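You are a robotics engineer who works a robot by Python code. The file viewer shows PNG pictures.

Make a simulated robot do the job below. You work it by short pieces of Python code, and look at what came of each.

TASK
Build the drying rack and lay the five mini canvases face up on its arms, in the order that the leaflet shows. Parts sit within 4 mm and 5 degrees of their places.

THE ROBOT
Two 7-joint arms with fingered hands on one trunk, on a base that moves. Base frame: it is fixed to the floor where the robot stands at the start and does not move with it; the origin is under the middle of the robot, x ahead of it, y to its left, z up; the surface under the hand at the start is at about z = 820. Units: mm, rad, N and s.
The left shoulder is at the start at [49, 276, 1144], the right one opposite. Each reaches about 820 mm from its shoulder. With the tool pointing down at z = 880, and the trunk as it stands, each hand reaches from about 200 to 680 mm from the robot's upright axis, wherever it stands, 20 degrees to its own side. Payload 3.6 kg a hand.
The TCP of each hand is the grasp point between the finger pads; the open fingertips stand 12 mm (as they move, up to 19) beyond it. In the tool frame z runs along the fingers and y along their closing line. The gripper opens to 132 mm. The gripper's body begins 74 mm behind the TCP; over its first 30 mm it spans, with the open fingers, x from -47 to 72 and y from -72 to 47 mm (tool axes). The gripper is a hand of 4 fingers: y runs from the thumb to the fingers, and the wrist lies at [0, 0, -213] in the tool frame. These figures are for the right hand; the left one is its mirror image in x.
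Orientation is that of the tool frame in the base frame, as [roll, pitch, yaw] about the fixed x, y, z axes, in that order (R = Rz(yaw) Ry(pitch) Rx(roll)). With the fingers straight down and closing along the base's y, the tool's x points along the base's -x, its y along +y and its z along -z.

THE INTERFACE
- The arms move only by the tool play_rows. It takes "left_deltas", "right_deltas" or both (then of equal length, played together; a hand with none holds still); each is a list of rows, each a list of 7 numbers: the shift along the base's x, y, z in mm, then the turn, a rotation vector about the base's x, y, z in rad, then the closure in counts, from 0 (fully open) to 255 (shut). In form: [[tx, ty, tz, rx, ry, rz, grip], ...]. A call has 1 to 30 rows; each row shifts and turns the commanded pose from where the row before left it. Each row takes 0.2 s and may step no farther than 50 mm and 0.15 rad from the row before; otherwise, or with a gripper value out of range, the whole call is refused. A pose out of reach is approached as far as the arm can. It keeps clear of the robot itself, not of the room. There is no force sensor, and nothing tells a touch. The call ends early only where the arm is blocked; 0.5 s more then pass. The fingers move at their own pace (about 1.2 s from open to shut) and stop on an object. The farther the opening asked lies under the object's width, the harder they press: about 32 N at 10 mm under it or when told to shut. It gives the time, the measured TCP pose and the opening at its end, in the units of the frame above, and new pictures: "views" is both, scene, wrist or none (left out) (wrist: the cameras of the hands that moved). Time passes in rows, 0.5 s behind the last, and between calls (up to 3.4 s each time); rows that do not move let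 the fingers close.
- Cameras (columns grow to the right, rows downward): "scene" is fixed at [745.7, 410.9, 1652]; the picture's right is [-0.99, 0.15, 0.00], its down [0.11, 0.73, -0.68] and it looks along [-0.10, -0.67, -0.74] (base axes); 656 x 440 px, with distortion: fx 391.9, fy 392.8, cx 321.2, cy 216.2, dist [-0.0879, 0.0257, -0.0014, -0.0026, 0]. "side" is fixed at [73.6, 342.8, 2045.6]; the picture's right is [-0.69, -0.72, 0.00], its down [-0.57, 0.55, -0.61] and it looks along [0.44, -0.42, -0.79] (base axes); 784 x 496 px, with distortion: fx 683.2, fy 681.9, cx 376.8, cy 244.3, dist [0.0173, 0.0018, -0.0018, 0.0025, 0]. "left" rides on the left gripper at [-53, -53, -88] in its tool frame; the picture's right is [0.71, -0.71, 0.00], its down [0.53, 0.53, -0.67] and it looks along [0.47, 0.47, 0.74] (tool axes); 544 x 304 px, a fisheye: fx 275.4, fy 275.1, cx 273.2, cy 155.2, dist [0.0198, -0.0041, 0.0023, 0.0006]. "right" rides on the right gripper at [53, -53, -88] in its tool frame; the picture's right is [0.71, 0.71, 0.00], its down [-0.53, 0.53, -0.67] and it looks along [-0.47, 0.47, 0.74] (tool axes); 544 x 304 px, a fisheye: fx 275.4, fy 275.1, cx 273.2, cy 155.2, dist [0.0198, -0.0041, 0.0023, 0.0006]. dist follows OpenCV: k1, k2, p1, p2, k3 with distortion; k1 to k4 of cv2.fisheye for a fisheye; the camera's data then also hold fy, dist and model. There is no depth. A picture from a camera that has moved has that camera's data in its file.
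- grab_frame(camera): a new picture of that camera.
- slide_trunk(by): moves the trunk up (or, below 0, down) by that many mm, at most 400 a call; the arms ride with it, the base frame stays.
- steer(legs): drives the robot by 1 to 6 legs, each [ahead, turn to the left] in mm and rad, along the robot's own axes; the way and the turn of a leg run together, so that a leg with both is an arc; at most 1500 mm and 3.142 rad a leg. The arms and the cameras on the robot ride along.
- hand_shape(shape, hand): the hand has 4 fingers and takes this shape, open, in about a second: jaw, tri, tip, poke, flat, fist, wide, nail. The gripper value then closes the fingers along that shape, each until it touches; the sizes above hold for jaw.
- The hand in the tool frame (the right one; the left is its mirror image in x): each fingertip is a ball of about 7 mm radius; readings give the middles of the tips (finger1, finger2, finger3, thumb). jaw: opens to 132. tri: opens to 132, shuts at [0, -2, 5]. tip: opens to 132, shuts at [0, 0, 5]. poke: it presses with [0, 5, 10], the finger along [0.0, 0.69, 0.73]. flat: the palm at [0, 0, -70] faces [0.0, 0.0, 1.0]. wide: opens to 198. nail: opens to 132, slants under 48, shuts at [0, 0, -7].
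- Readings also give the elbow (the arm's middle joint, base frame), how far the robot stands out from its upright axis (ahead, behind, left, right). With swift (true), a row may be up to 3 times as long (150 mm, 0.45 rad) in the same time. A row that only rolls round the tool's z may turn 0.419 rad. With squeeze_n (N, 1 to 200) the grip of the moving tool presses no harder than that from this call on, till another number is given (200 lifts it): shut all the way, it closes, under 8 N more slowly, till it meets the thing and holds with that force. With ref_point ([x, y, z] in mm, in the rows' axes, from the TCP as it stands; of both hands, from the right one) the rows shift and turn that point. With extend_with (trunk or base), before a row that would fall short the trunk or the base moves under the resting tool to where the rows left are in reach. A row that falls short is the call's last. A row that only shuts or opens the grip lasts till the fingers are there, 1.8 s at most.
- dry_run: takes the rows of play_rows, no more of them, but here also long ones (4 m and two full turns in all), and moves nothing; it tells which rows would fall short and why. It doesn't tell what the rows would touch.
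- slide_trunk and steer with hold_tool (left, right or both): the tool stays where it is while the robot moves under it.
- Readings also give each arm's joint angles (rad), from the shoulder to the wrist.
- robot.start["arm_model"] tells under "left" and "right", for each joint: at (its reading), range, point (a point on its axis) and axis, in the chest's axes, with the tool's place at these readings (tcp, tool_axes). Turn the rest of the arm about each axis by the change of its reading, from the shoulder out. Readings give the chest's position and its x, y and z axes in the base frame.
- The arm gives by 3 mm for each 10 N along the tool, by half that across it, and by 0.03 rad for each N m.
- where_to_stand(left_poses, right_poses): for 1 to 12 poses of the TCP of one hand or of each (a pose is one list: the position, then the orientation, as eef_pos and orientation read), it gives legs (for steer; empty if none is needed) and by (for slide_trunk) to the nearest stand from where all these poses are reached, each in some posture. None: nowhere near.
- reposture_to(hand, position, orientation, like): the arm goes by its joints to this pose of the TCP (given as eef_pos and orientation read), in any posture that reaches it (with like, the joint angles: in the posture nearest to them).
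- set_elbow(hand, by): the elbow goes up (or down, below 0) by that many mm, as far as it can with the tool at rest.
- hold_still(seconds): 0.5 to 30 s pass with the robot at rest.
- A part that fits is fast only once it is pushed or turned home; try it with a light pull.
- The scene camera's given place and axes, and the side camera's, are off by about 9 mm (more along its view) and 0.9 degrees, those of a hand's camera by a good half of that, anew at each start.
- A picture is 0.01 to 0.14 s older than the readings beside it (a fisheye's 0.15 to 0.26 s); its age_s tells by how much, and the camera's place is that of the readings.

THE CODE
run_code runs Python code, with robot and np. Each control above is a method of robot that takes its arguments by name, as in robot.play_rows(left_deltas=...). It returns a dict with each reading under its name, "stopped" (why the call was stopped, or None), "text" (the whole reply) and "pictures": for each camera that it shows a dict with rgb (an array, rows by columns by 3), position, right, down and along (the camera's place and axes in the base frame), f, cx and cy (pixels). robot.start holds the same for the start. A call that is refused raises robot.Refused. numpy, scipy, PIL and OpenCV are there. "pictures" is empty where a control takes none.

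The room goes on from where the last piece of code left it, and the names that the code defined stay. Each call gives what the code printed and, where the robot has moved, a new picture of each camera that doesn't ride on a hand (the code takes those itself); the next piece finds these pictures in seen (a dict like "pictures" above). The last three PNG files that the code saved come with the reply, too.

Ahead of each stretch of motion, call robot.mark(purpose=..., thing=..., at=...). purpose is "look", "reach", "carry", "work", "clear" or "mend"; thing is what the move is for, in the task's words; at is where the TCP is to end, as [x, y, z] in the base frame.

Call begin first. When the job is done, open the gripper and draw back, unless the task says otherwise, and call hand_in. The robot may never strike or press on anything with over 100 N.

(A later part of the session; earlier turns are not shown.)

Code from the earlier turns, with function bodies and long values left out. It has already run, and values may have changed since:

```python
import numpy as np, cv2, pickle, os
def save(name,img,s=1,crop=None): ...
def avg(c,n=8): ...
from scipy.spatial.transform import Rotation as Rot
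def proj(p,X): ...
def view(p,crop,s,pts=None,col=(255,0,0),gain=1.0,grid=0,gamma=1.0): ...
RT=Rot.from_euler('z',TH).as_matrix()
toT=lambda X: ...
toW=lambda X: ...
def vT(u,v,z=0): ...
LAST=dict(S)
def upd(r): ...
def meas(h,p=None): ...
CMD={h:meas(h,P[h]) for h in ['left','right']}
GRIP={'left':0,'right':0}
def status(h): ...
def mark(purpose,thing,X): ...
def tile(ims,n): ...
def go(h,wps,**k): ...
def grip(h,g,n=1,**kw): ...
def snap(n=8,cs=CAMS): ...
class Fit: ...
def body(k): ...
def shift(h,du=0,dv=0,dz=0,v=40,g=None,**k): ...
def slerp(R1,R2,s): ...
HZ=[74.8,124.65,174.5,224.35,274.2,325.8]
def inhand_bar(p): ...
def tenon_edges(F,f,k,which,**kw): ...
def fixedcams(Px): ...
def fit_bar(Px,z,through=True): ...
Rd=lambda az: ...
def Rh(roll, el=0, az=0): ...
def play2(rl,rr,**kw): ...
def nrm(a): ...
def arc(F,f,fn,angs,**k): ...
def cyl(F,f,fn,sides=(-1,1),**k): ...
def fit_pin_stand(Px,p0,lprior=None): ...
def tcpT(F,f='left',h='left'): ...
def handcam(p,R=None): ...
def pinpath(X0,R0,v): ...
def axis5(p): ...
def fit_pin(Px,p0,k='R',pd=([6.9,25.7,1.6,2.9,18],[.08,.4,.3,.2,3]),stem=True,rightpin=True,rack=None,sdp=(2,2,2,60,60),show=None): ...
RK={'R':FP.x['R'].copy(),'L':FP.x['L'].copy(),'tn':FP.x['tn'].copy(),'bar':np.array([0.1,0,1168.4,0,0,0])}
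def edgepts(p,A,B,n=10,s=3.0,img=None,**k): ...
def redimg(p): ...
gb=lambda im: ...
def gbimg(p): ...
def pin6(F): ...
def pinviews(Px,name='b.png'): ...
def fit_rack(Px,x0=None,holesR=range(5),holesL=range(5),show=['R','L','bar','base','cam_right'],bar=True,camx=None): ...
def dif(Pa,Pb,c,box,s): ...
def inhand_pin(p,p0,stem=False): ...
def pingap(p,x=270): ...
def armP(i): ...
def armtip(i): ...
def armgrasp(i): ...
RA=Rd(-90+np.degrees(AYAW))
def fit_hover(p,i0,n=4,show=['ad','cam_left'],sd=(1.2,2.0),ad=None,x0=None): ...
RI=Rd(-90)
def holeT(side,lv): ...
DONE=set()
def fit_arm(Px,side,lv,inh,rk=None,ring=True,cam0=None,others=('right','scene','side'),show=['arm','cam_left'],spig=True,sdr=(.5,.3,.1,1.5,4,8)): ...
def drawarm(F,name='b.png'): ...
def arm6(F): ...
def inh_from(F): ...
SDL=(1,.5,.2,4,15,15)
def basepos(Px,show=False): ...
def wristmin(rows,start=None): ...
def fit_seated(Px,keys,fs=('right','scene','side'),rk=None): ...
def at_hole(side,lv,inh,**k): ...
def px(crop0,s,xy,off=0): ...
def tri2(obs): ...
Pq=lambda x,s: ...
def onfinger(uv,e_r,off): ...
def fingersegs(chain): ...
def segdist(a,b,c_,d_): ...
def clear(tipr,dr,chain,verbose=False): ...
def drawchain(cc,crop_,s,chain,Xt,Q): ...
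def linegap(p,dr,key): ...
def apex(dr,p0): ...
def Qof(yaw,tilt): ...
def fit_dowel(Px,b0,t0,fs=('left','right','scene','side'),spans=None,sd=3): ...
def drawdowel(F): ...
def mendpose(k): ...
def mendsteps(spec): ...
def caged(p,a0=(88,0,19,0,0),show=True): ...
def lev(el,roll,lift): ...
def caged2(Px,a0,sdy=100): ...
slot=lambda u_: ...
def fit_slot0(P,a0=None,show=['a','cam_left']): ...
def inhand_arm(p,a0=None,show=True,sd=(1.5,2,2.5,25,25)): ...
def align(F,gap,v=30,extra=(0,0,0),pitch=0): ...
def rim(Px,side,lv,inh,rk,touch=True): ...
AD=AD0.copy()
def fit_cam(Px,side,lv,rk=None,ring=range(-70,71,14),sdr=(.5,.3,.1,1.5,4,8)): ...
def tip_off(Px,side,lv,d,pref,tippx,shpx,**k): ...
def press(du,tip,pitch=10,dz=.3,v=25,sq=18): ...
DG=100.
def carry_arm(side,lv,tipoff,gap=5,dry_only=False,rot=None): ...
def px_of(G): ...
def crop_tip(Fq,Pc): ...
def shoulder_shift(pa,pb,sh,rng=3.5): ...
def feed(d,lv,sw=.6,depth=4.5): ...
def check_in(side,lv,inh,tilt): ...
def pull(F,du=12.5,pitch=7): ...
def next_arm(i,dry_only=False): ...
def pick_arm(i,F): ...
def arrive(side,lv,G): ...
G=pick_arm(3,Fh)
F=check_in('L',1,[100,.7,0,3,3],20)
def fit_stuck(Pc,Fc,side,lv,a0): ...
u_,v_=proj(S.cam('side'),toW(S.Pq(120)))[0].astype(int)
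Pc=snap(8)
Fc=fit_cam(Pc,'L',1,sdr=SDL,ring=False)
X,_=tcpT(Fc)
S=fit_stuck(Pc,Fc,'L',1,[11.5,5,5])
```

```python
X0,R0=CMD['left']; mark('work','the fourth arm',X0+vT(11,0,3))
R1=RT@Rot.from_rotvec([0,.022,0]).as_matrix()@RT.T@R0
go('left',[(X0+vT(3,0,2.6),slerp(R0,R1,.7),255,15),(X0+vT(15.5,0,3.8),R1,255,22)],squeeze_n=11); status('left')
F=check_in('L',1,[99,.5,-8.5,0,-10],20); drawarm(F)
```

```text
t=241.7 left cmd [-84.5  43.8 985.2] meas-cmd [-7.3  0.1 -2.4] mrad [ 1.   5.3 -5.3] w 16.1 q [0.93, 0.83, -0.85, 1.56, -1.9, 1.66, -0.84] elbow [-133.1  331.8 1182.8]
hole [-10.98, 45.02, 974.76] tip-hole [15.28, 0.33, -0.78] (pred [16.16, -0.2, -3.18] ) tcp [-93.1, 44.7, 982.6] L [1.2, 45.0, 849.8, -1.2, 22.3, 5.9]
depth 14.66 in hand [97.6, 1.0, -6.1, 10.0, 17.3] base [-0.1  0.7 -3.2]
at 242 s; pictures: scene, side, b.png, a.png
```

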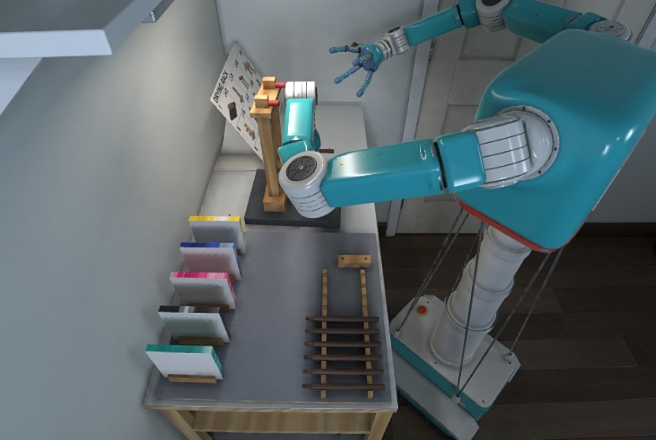

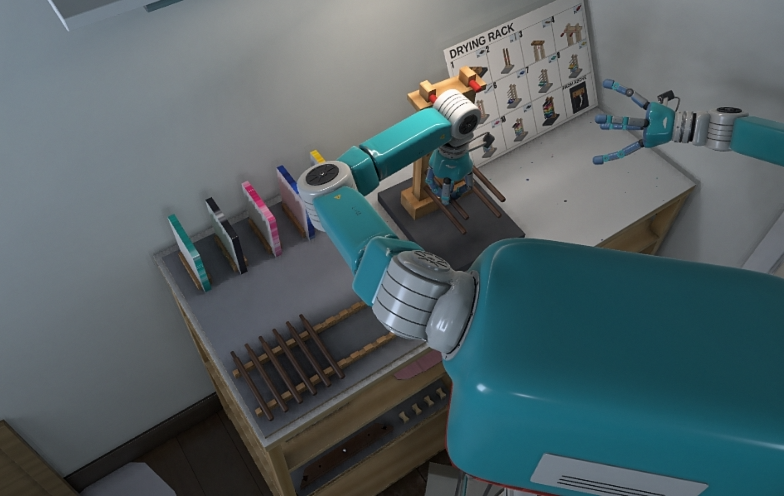

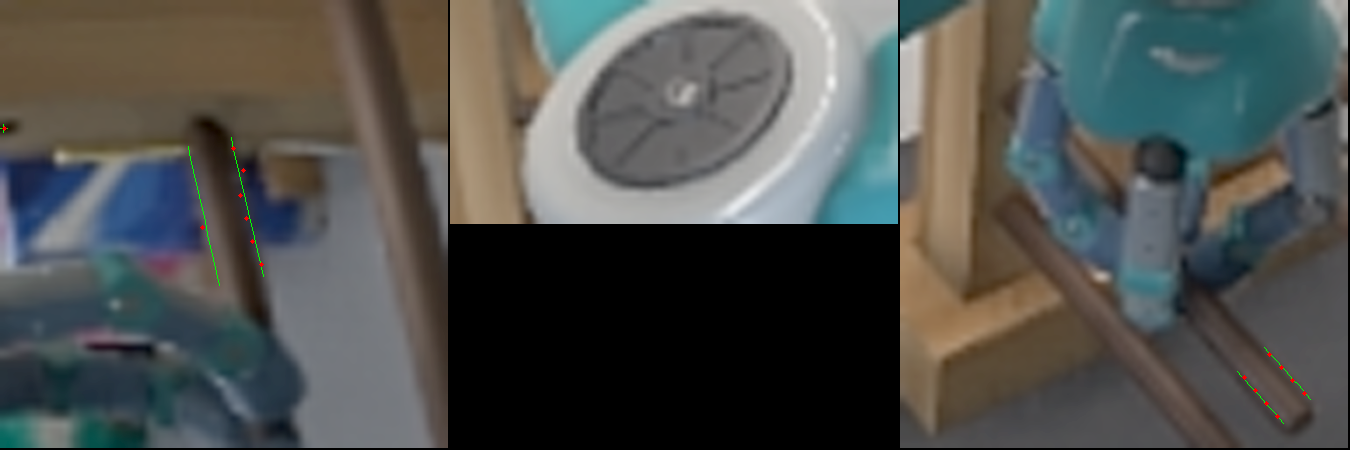

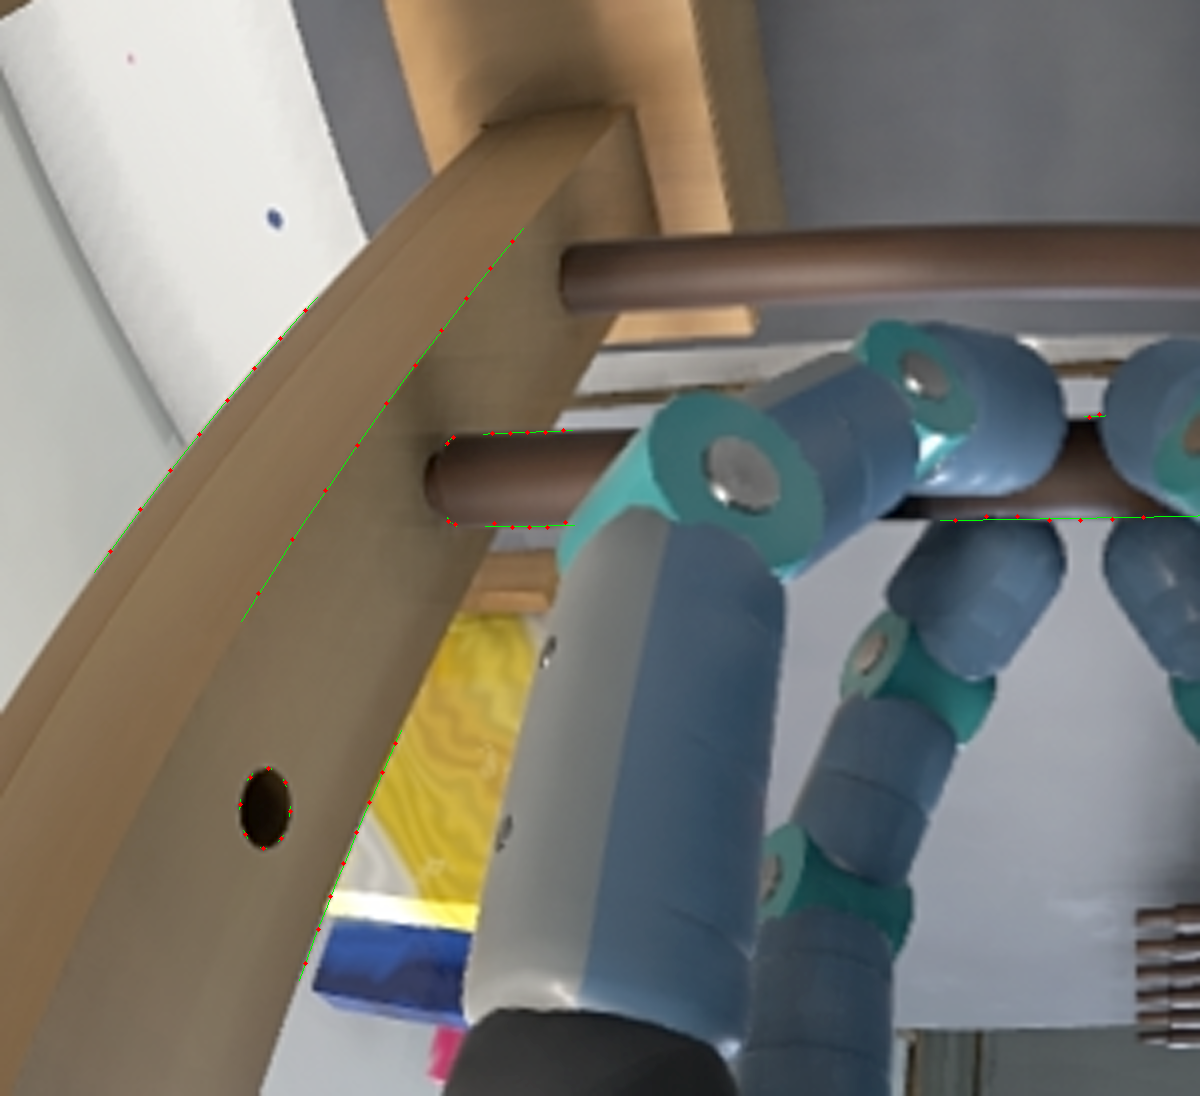

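```python
shift('left',2,0,2.8,v=8); status('left')
F=check_in('L',1,inh_from(F),21); save('c.png',view(F.P['left'],(65,115,145,170),10,gamma=.6))
```

```text
t=242.5 left cmd [-82.5  43.8 988. ] meas-cmd [-8.  -0.2 -2.7] mrad [ 3.4  8.4 -6. ] w 16.1 q [0.93, 0.83, -0.85, 1.56, -1.89, 1.67, -0.85] elbow [-126.5  329.  1182.7]
hole [-11.82, 44.87, 974.8] tip-hole [17.1, -0.84, 0.29] (pred [17.43, -0.14, 0.45] ) tcp [-91.5, 44.2, 984.2] L [0.7, 44.9, 849.9, -0.4, 20.1, 4.2]
depth 17.67 in hand [97.0, 0.3, -6.3, 1.4, 14.2] base [ 0.1  0.7 -1.1]
at 243 s; pictures: scene, side, c.png
```

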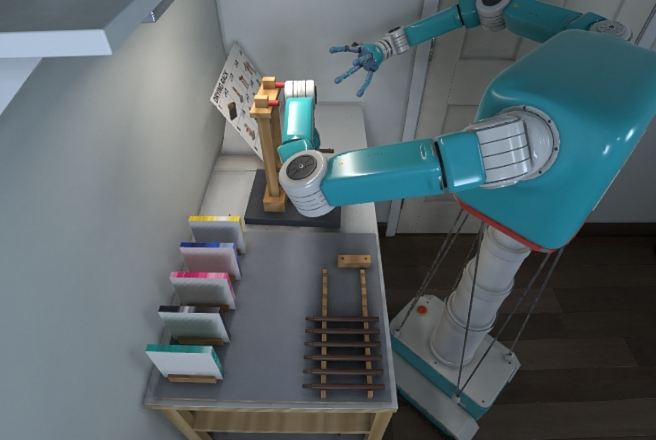

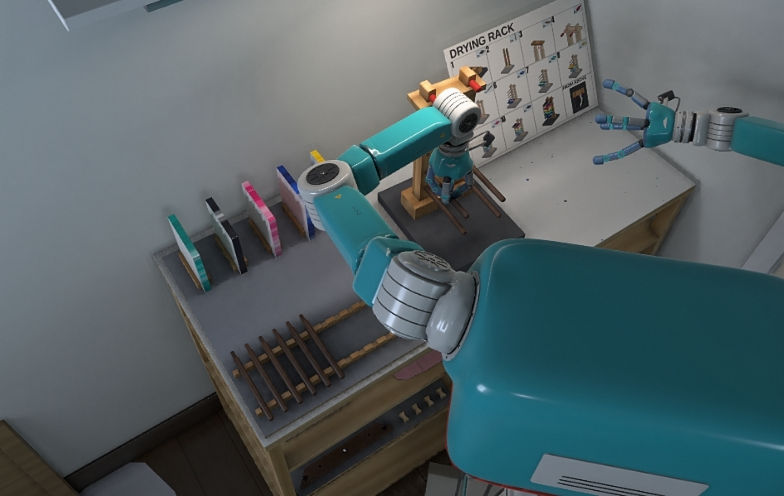

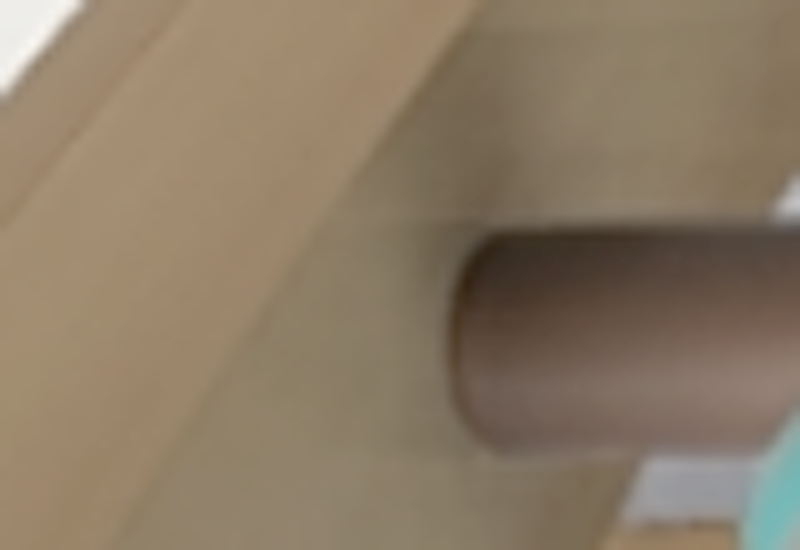

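```python
go('left',[(toW([-98.7,43.6,982.6]),RI,255)],v=25); status('left')
F=check_in('L',1,[98.3,.4,-7,2,10],-16); save('c.png',view(F.P['left'],(65,115,145,170),10,gamma=.6))
```

```text
t=244.1 left cmd [-98.7  43.6 982.6] meas-cmd [ 1.7  0.3 -0.7] mrad [ 0.1 -9.1  4.5] w 16.1 q [0.92, 0.84, -0.86, 1.62, -1.93, 1.67, -0.79] elbow [-129.9  331.9 1182.7]
hole [-16.43, 45.21, 974.22] tip-hole [16.93, -0.88, 1.01] (pred [17.23, -0.01, 1.01] ) tcp [-97.4, 43.9, 981.3] L [0.9, 44.9, 849.9, -2.9, -18.5, 5.2]
depth 18.0 in hand [97.9, -0.3, -7.1, -2.2, 8.3] base [0.1 0.2 2. ]
at 244 s; pictures: scene, side, c.png
```

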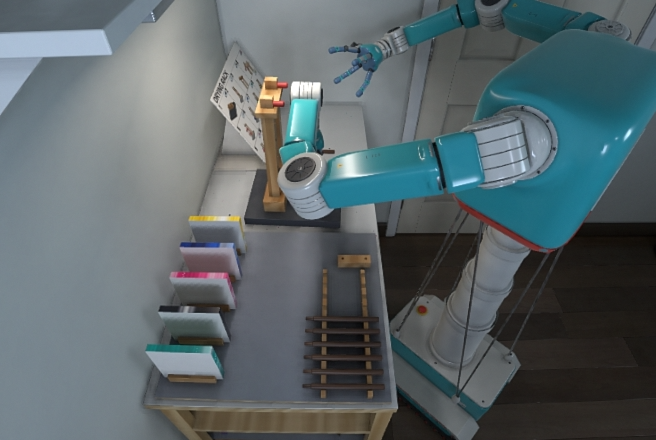

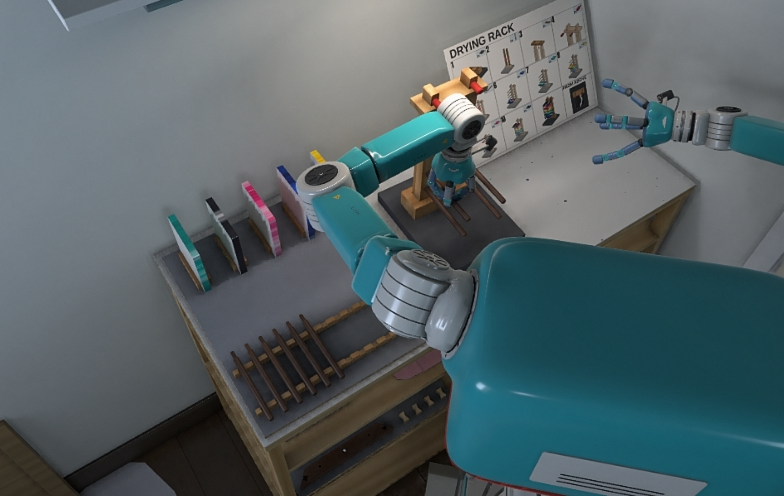

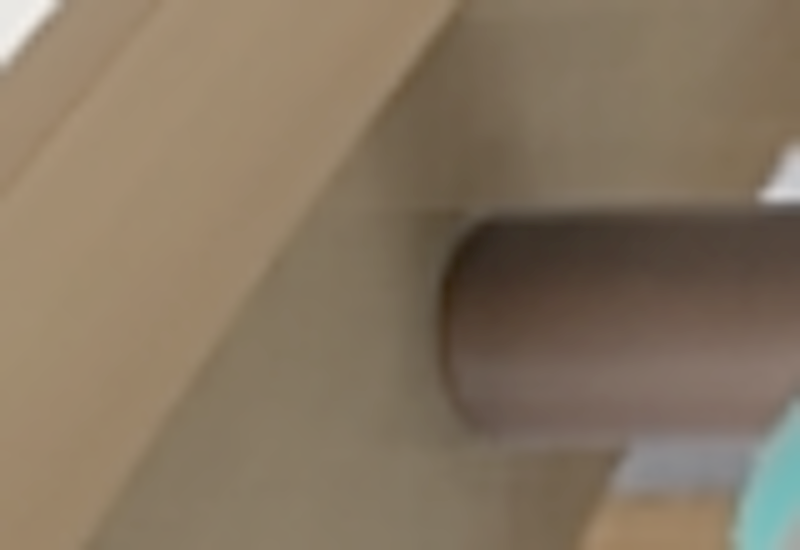

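```python
DONE.add(('L',1))
next_arm(4)
Ph=snap(6); Fh=fit_hover(Ph['left'],4); save('a.png',Fh.draw('left',(0,30,544,304),2))
print('reading',toT(meas('left',Ph['left'])[0])-armgrasp(4))
Fs=fit_seated(Ph,[('R',0),('L',0),('R',1),('L',1)])
```

```text
t=248.8 left cmd [-215.6  409.2  879.8] meas-cmd [-1.   0.8  0.3] mrad [ 3.5 -2.6  0.6] w 26.9 q [-0.26, 1.76, -0.73, 2.34, -2.24, 0.76, -0.65] elbow [-223.3  592.2 1317.4]
  ad [5.85, 3.91, 167.0, 18.3] sd [0.04, 0.08, 1.0, 0.4]
  cam_left [-0.29, -0.53, -0.47, 0.62, 0.55, -4.69] sd [0.51, 0.3, 0.39, 1.76, 1.88, 0.95]
tcp - grasp [-0.15, 0.01, 28.57] rot [2.5, -5.5, 3.3]
reading [-0.4  0.3 29.3]
  R [0.01, -45.0, 849.82, 1.03, -0.23, 4.16] sd [0.57, 0.33, 0.17, 2.94, 3.33, 8.31]
  L [0.37, 44.87, 849.82, 0.32, -1.06, 3.89] sd [0.6, 0.34, 0.17, 3.17, 4.22, 11.71]
  R0 [-0.04, -5.27, 9.32] sd [0.91, 9.23, 3.68]
  L0 [0.71, -7.49, 15.97] sd [0.88, 12.77, 4.53]
  R1 [0.33, -1.42, 0.85] sd [0.92, 9.43, 3.49]
  L1 [0.56, 4.88, 27.22] sd [0.9, 12.59, 4.31]
at 249 s; pictures: scene, side, a.png
```

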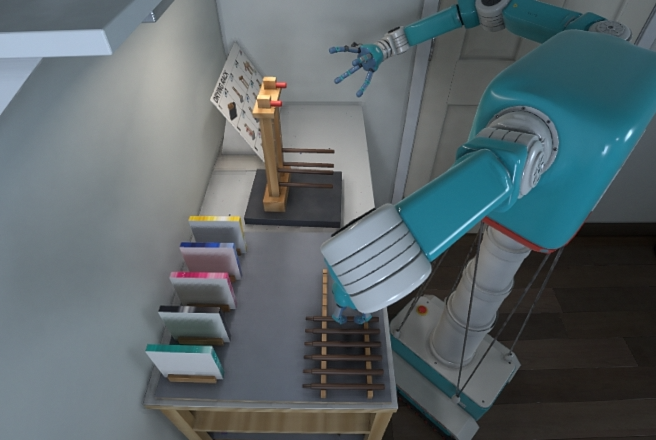

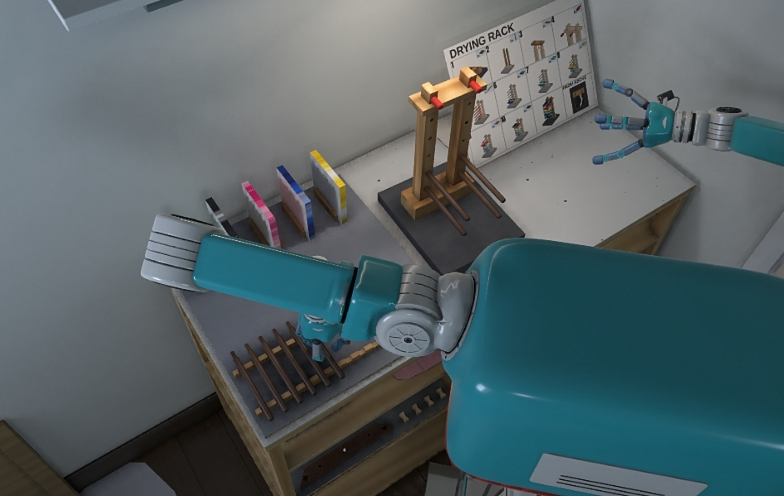

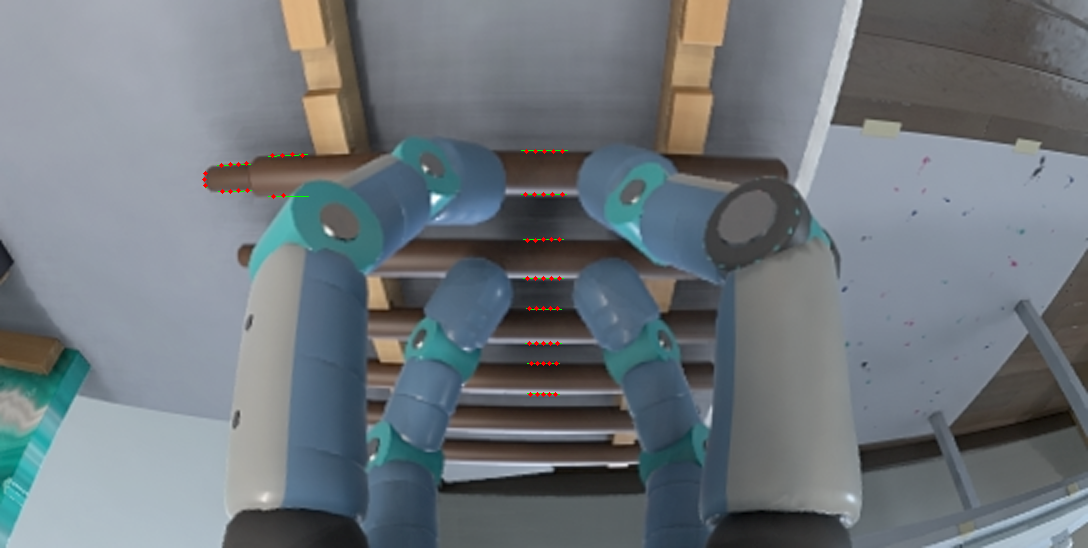

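```python
def box(F,f,pts,m=12):
    uv=proj(F.cam(f),np.array([toW(p) for p in pts])); a=np.floor(uv.min(0)-m).astype(int); b=np.ceil(uv.max(0)+m).astype(int); return (a[0],a[1],b[0],b[1])
pts=[[u,v,z] for u in (-15,-165) for v in (-45,45) for z in (924,975)]
save('a.png',Fs.draw('right',box(Fs,'right',pts),7)); save('b.png',Fs.draw('scene',box(Fs,'scene',pts),12)); save('c.png',Fs.draw('side',box(Fs,'side',pts),10))
```

```text
at 249 s; pictures: a.png, b.png, c.png
```

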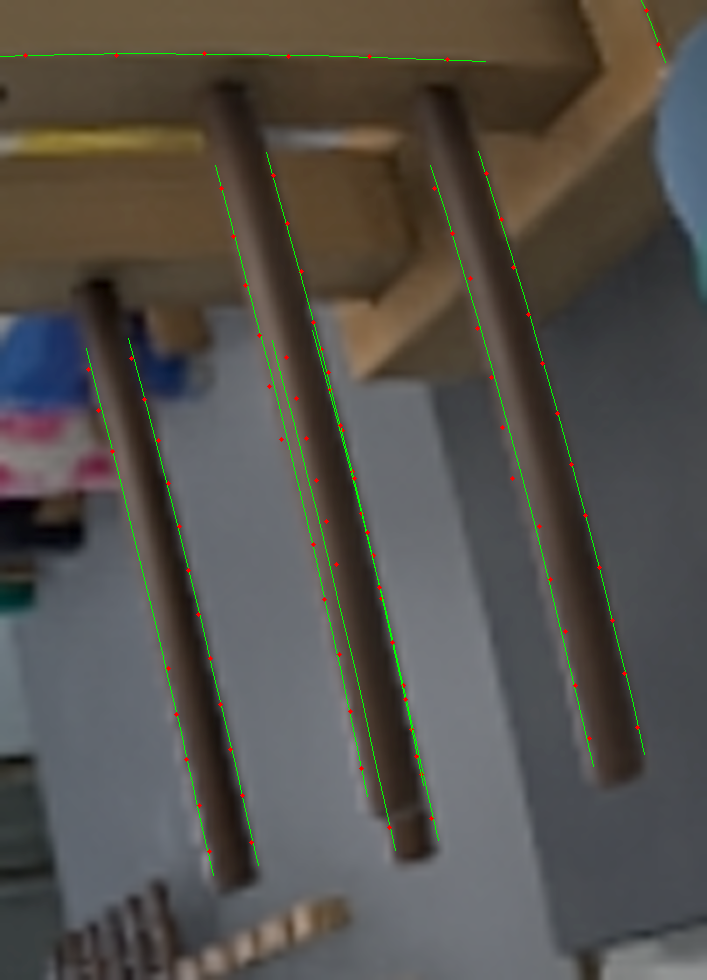

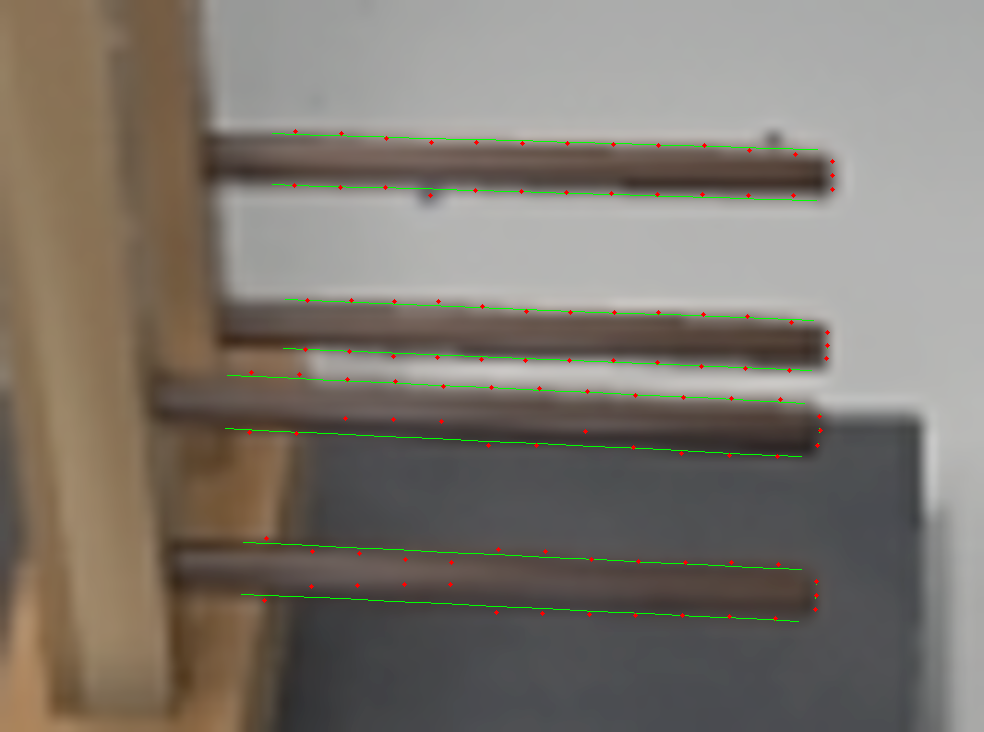

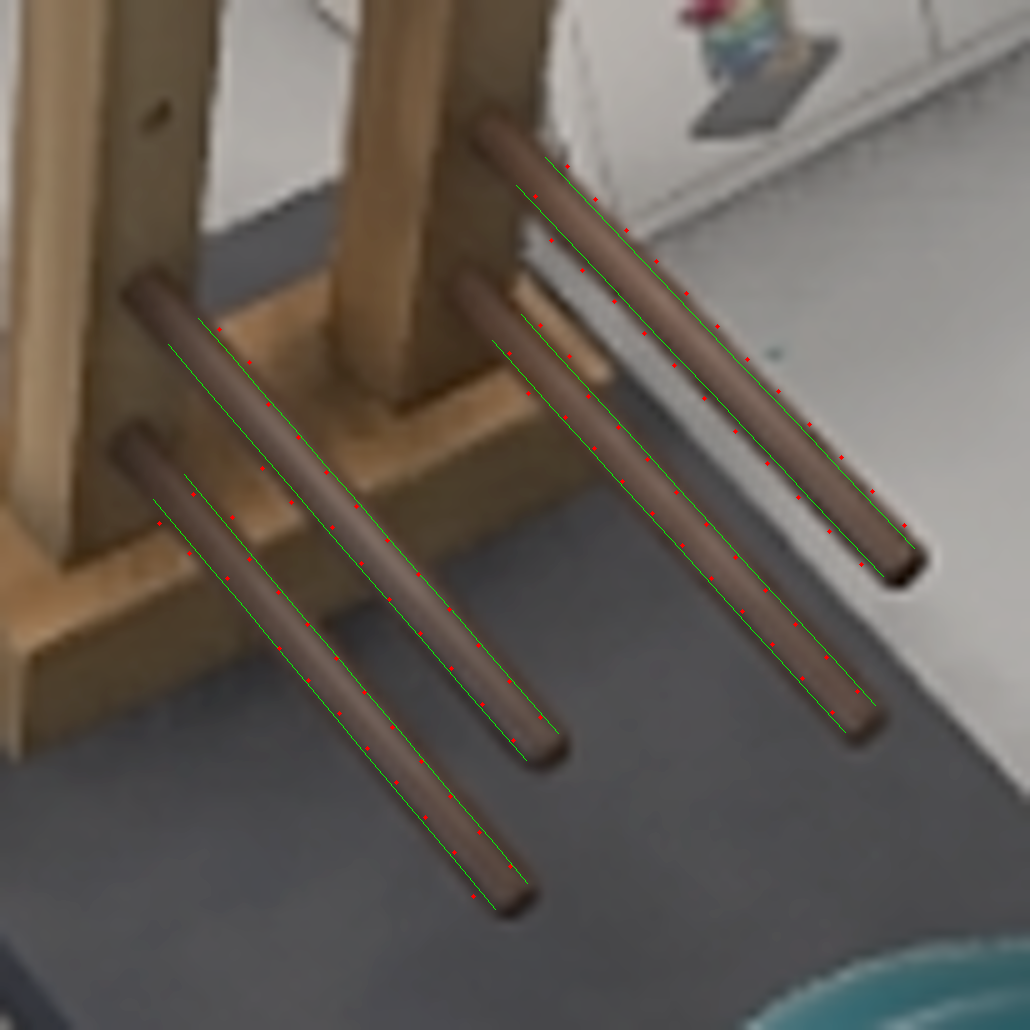

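```python
def below(Px,side,lv,tilt=0,l=None):
    """direction of the seated arm under the one in hand, across the left camera's ray"""
    l=lv-1 if l is None else l
    rk={k:np.array(RK[k],float)*[1,1,1,0,0,1]+[0,0,0,0,tilt,0] for k in 'LR'}
    Fc=fit_cam(Px,side,lv,rk=rk,sdr=SDL,ring=False); xb=Fc.x
    S=Fit({'left':Fc.cam('left')},{'s':([0,0,0],[2,.01,40]),'o':([0],[.4]),'r':([5.83],[.2])},campri={'left':(.01,.01)})
    Pq=lambda x,t:body(side)(xb,np.array([-15-x['s'][0],0,HZ[l]+x['o'][0]])-t*nrm([1,x['s'][1]*1e-3,x['s'][2]*1e-3])); ax=lambda x:nrm(Pq(x,0)-Pq(x,10))
    cyl(S,'left',lambda x:(Pq(x,6),Pq(x,60),x['r'][0]),n=10,minstr=2); cyl(S,'left',lambda x:(Pq(x,60),Pq(x,146),x['r'][0]),n=12,sides=(1,),minstr=2)
    arc(S,'left',lambda x:(Pq(x,148.7),ax(x),5.6),[-30,0,30],sg=.4,minstr=2)
    S.solve(searches=(5,3,1.5),show=[]); print(side,l,'post',xb[side][3:].round(1),'out',S.x['s'][0].round(2),'pitch if no yaw',S.x['s'][2].round(1),'o',S.x['o'].round(2),'r',S.x['r'].round(2)); return S
S1=below(F.P,'L',1,-18); S2=below(Pc,'L',1,-2)
PA={'left':None}
save('a.png',tile([S1.draw('left',(80,70,400,130),5),S2.draw('left',(80,70,400,130),5)],1))
```

```text
L 0 post [ -2.7 -18.8   2.6] out 0.21 pitch if no yaw -13.0 o [-0.9] r [5.8]
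L 0 post [ 0.4 -2.7  3.3] out 0.47 pitch if no yaw -14.2 o [-0.8] r [5.8]
at 249 s; pictures: a.png
```

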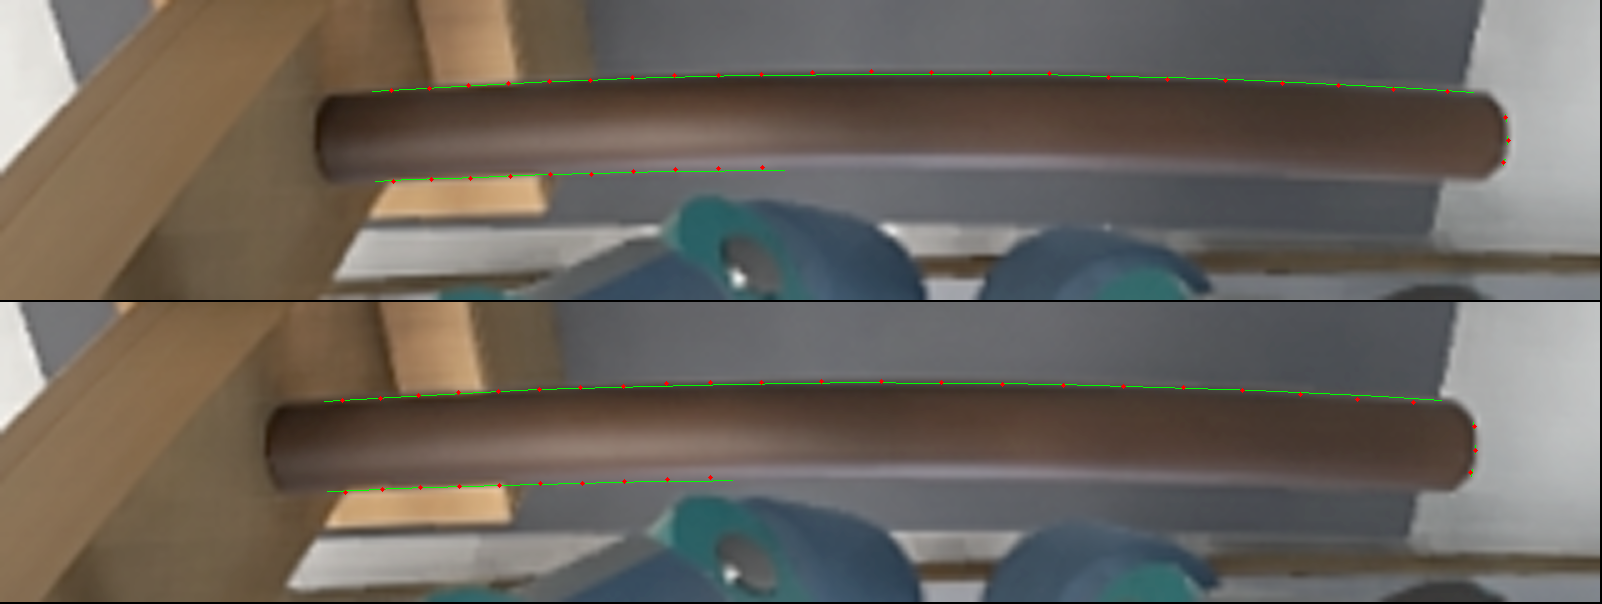

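```python
def pick_arm(i,F,p):
    X0,R0=CMD['left']; rd=toT(meas('left',p)[0])-armgrasp(i); off=F.off*.6+rd*.4
    go('left',[(X0+vT(-off[0]*.5,-off[1]*.7,-off[2]+1.4),RA,GRIP['left'])],v=70)
    P=avg('left',4); Fh=fit_hover(P,i,n=3,show=[]); rd=toT(meas('left',P)[0])-armgrasp(i); off=Fh.off*.6+rd*.4; print('reading',rd.round(2),'both',off.round(2))
    assert abs(off[1])<1.8 and .3<off[2]<3.2,'off centre'
    grip('left',255,squeeze_n=8); grip('left',255); status('left'); P2_=avg('left',6); G=inhand_arm(P2_,a0=[DG,.5,-5,0,0]); G.p=P2_
    a=G.x['arm']; zc=a[2]-a[0]*a[4]*1e-3; print('axis height in hand',round(zc,2))
    assert 14.5<LAST['left_gripper_width']<22 and abs(a[1])<4 and -8<zc<-2,'odd grip'
    return G
G=pick_arm(4,Fh,Ph['left']); save('a.png',G.draw('left',(60,100,440,200),4))
```

```text
tcp - grasp [0.43, 0.47, -0.34] rot [1.3, -6.5, 4.9]
reading [-0.2  1.4  0.5] both [ 0.2  0.8 -0. ]
Traceback (most recent call last):
  File "code197", line 10, in <module>
    G=pick_arm(4,Fh,Ph['left']); save('a.png',G.draw('left',(60,100,440,200),4))
  File "code197", line 5, in pick_arm
    assert abs(off[1])<1.8 and .3<off[2]<3.2,'off centre'
           ^^^^^^^^^^^^^^^^^^^^^^^^^^^^^^^^^
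AssertionError: off centre
at 250 s; pictures: scene, side
```

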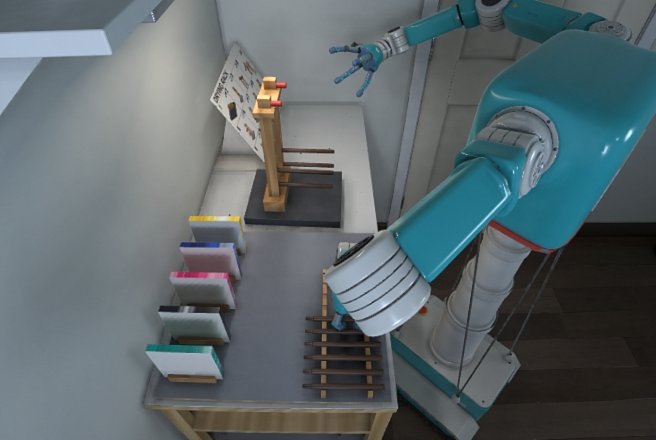

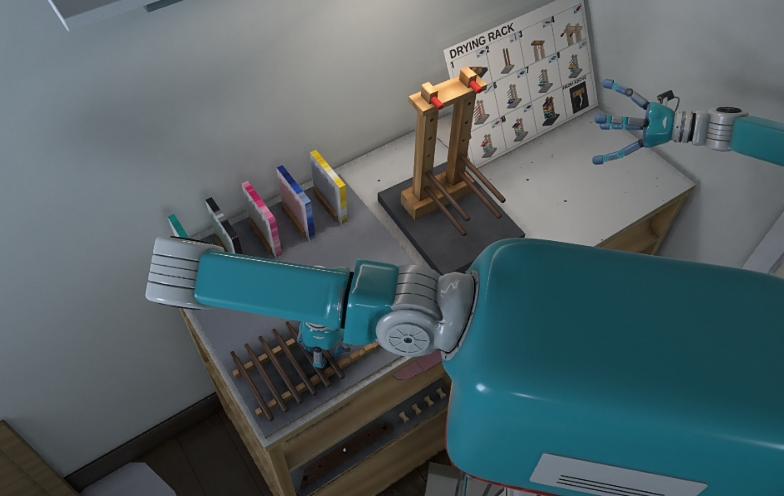

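```python
def close_arm(i):
    P=avg('left',4); Fh=fit_hover(P,i,n=3,show=[]); rd=toT(meas('left',P)[0])-armgrasp(i); off=Fh.off*.6+rd*.4; print('reading',rd.round(2),'both',off.round(2))
    assert abs(off[1])<1.8 and .4<off[2]<3.4,'off centre'
    grip('left',255,n=2,squeeze_n=8); status('left'); P2_=avg('left',6); G=inhand_arm(P2_,a0=[DG,.5,-5,0,0]); G.p=P2_
    a=G.x['arm']; zc=a[2]-a[0]*a[4]*1e-3; print('axis height in hand',round(zc,2)); save('a.png',G.draw('left',(60,100,440,200),4))
    assert 14.5<LAST['left_gripper_width']<22 and abs(a[1])<4 and -8<zc<-2,'odd grip'
    return G
def pick_arm(i,F,p):
    X0,R0=CMD['left']; rd=toT(meas('left',p)[0])-armgrasp(i); off=F.off*.6+rd*.4
    go('left',[(X0+vT(-off[0]*.5,-off[1]*.7-.4,-off[2]+2.0),RA,GRIP['left'])],v=70)
    return close_arm(i)
shift('left',0,-.5,1.9,v=15)
G=close_arm(4)
```

```text
tcp - grasp [-0.93, -1.24, 2.58] rot [1.0, -3.3, -0.7]
reading [-0.5 -1.2  3.1] both [-0.8 -1.2  2.8]
t=252.2 left cmd [-215.5  408.6  854.3] meas-cmd [-1.2 -0.2 -0.4] mrad [ 2.2 -3.8 -0.1] w 15.4 q [-0.25, 1.65, -0.75, 2.27, -2.29, 0.81, -0.68] elbow [-225.7  601.9 1280.2]
  arm [101.03, 1.07, -6.0, 3.93, -6.49] sd [0.56, 0.51, 0.59, 7.7, 8.62]
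axis height in hand -5.35
at 252 s; pictures: scene, side, a.png
```

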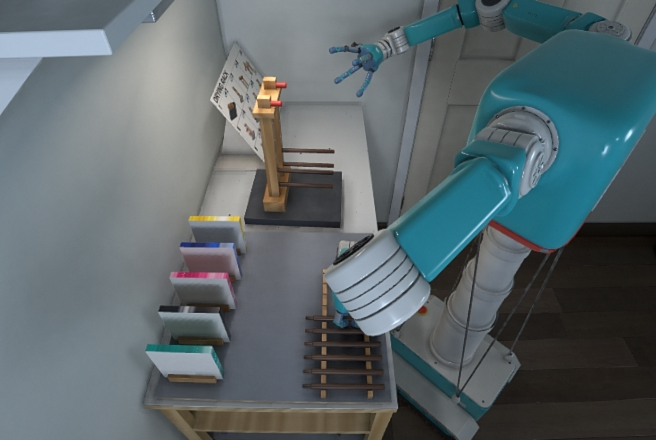

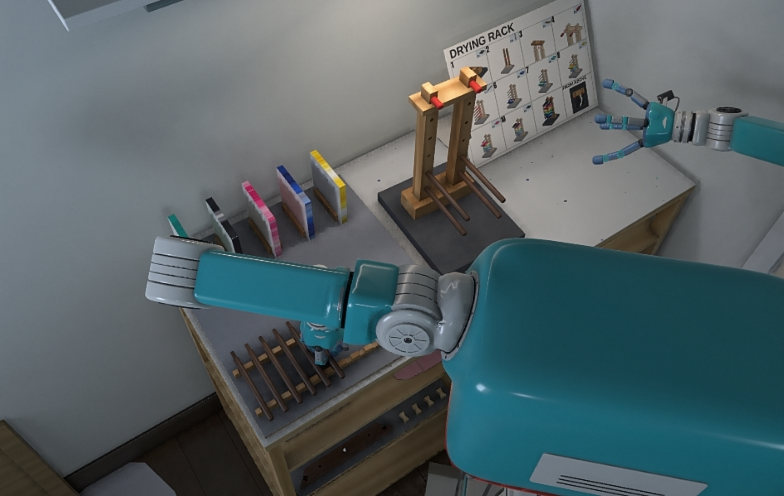

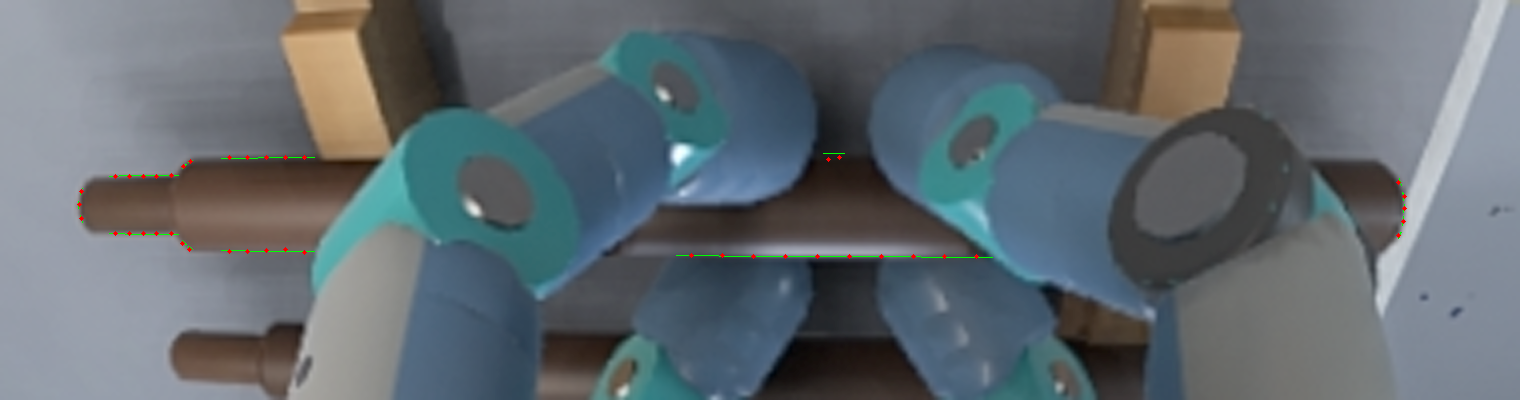

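```python
def check_carry(side,lv,tipoff,gap):
    import io,contextlib
    carry_arm(side,lv,tipoff,gap=gap,dry_only=True)
tipoff=G.x['arm'][:3]+np.array([-1.8,1.1,-.8])
carry_arm('R',2,tipoff,gap=7.5,dry_only=True)
```

```text
18 every row is in reach 284
0 [[-215.0, 409.0, 854.0]]
1 [[-215.0, 409.0, 859.0]]
2 [[-214.0, 405.0, 874.0]]
3 [[-207.0, 382.0, 896.0]]
4 [[-194.0, 343.0, 919.0]]
5 [[-181.0, 302.0, 942.0]]
6 [[-170.0, 260.0, 963.0]]
7 [[-162.0, 216.0, 983.0]]
8 [[-156.0, 172.0, 1003.0]]
9 [[-150.0, 129.0, 1021.0]]
10 [[-145.0, 89.0, 1032.0]]
11 [[-142.0, 55.0, 1033.0]]
12 [[-139.0, 22.0, 1033.0]]
13 [[-137.0, -11.0, 1032.0]]
14 [[-134.0, -37.0, 1031.0]]
15 [[-130.0, -46.0, 1031.0]]
16 [[-125.0, -47.0, 1031.0]]
17 [[-122.0, -47.0, 1031.0]]
18 [[-121.0, -47.0, 1031.0]]
at 252 s; pictures: scene, side
```

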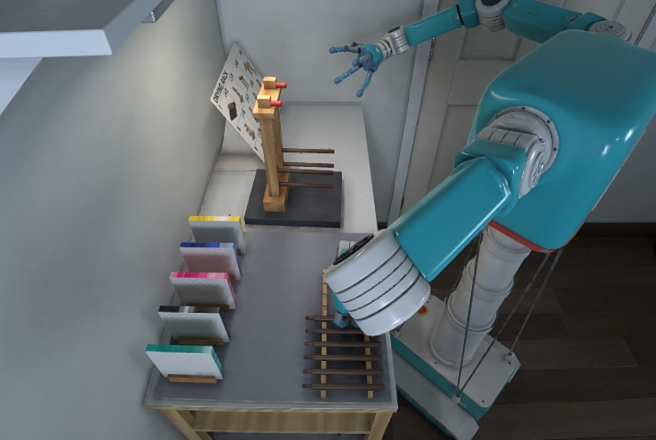

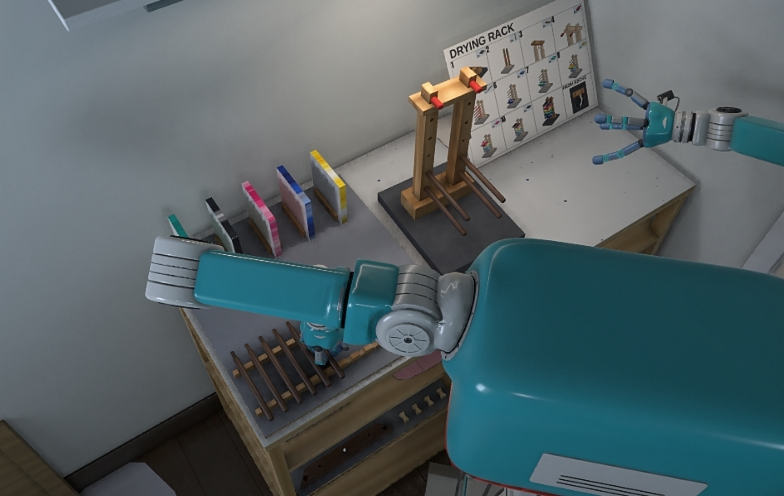

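```python
carry_arm('R',2,tipoff,gap=7.5)
G2,Fq,F=arrive('R',2,G); Sb=below(F.P,'R',2)
```

```text
t=256.3 left cmd [-121.3  -47.2 1031.1] meas-cmd [-0.3 -0.4 -0.7] mrad [ 1.5 -0.1  2.1] w 15.0 q [1.17, 0.63, -0.93, 1.38, -1.87, 1.71, -0.74] elbow [-138.2  238.4 1212.5]
  arm [101.53, 0.73, -4.76, 2.93, 0.97] sd [0.58, 0.57, 0.67, 7.97, 9.31]
shift [0. 0.] 0.0 hole [-14.72, -44.97, 1024.29] tcp [-123.4, -45.94, 1029.41] tip-hole [-7.39, -0.2, 0.63] if touching [0.0, 5.69, -6.12] R [-0.2, 0.7, 3.9]
hole [-14.78, -45.0, 1024.29] tip-hole [-7.57, -0.46, 0.97] (pred [-7.09, 0.02, 0.41] ) tcp [-123.4, -46.0, 1029.4] R [0.1, -45.0, 849.8, -0.1, 0.8, 4.5]
[101.1   0.3  -4.2  -3.6   8.8] arm yaw/pitch [-0.7  9.6]
R 1 post [-1.6  1.4  3.6] out 1.28 pitch if no yaw -4.5 o [-0.1] r [5.7]
at 256 s; pictures: scene, side, b.png, a.png
```

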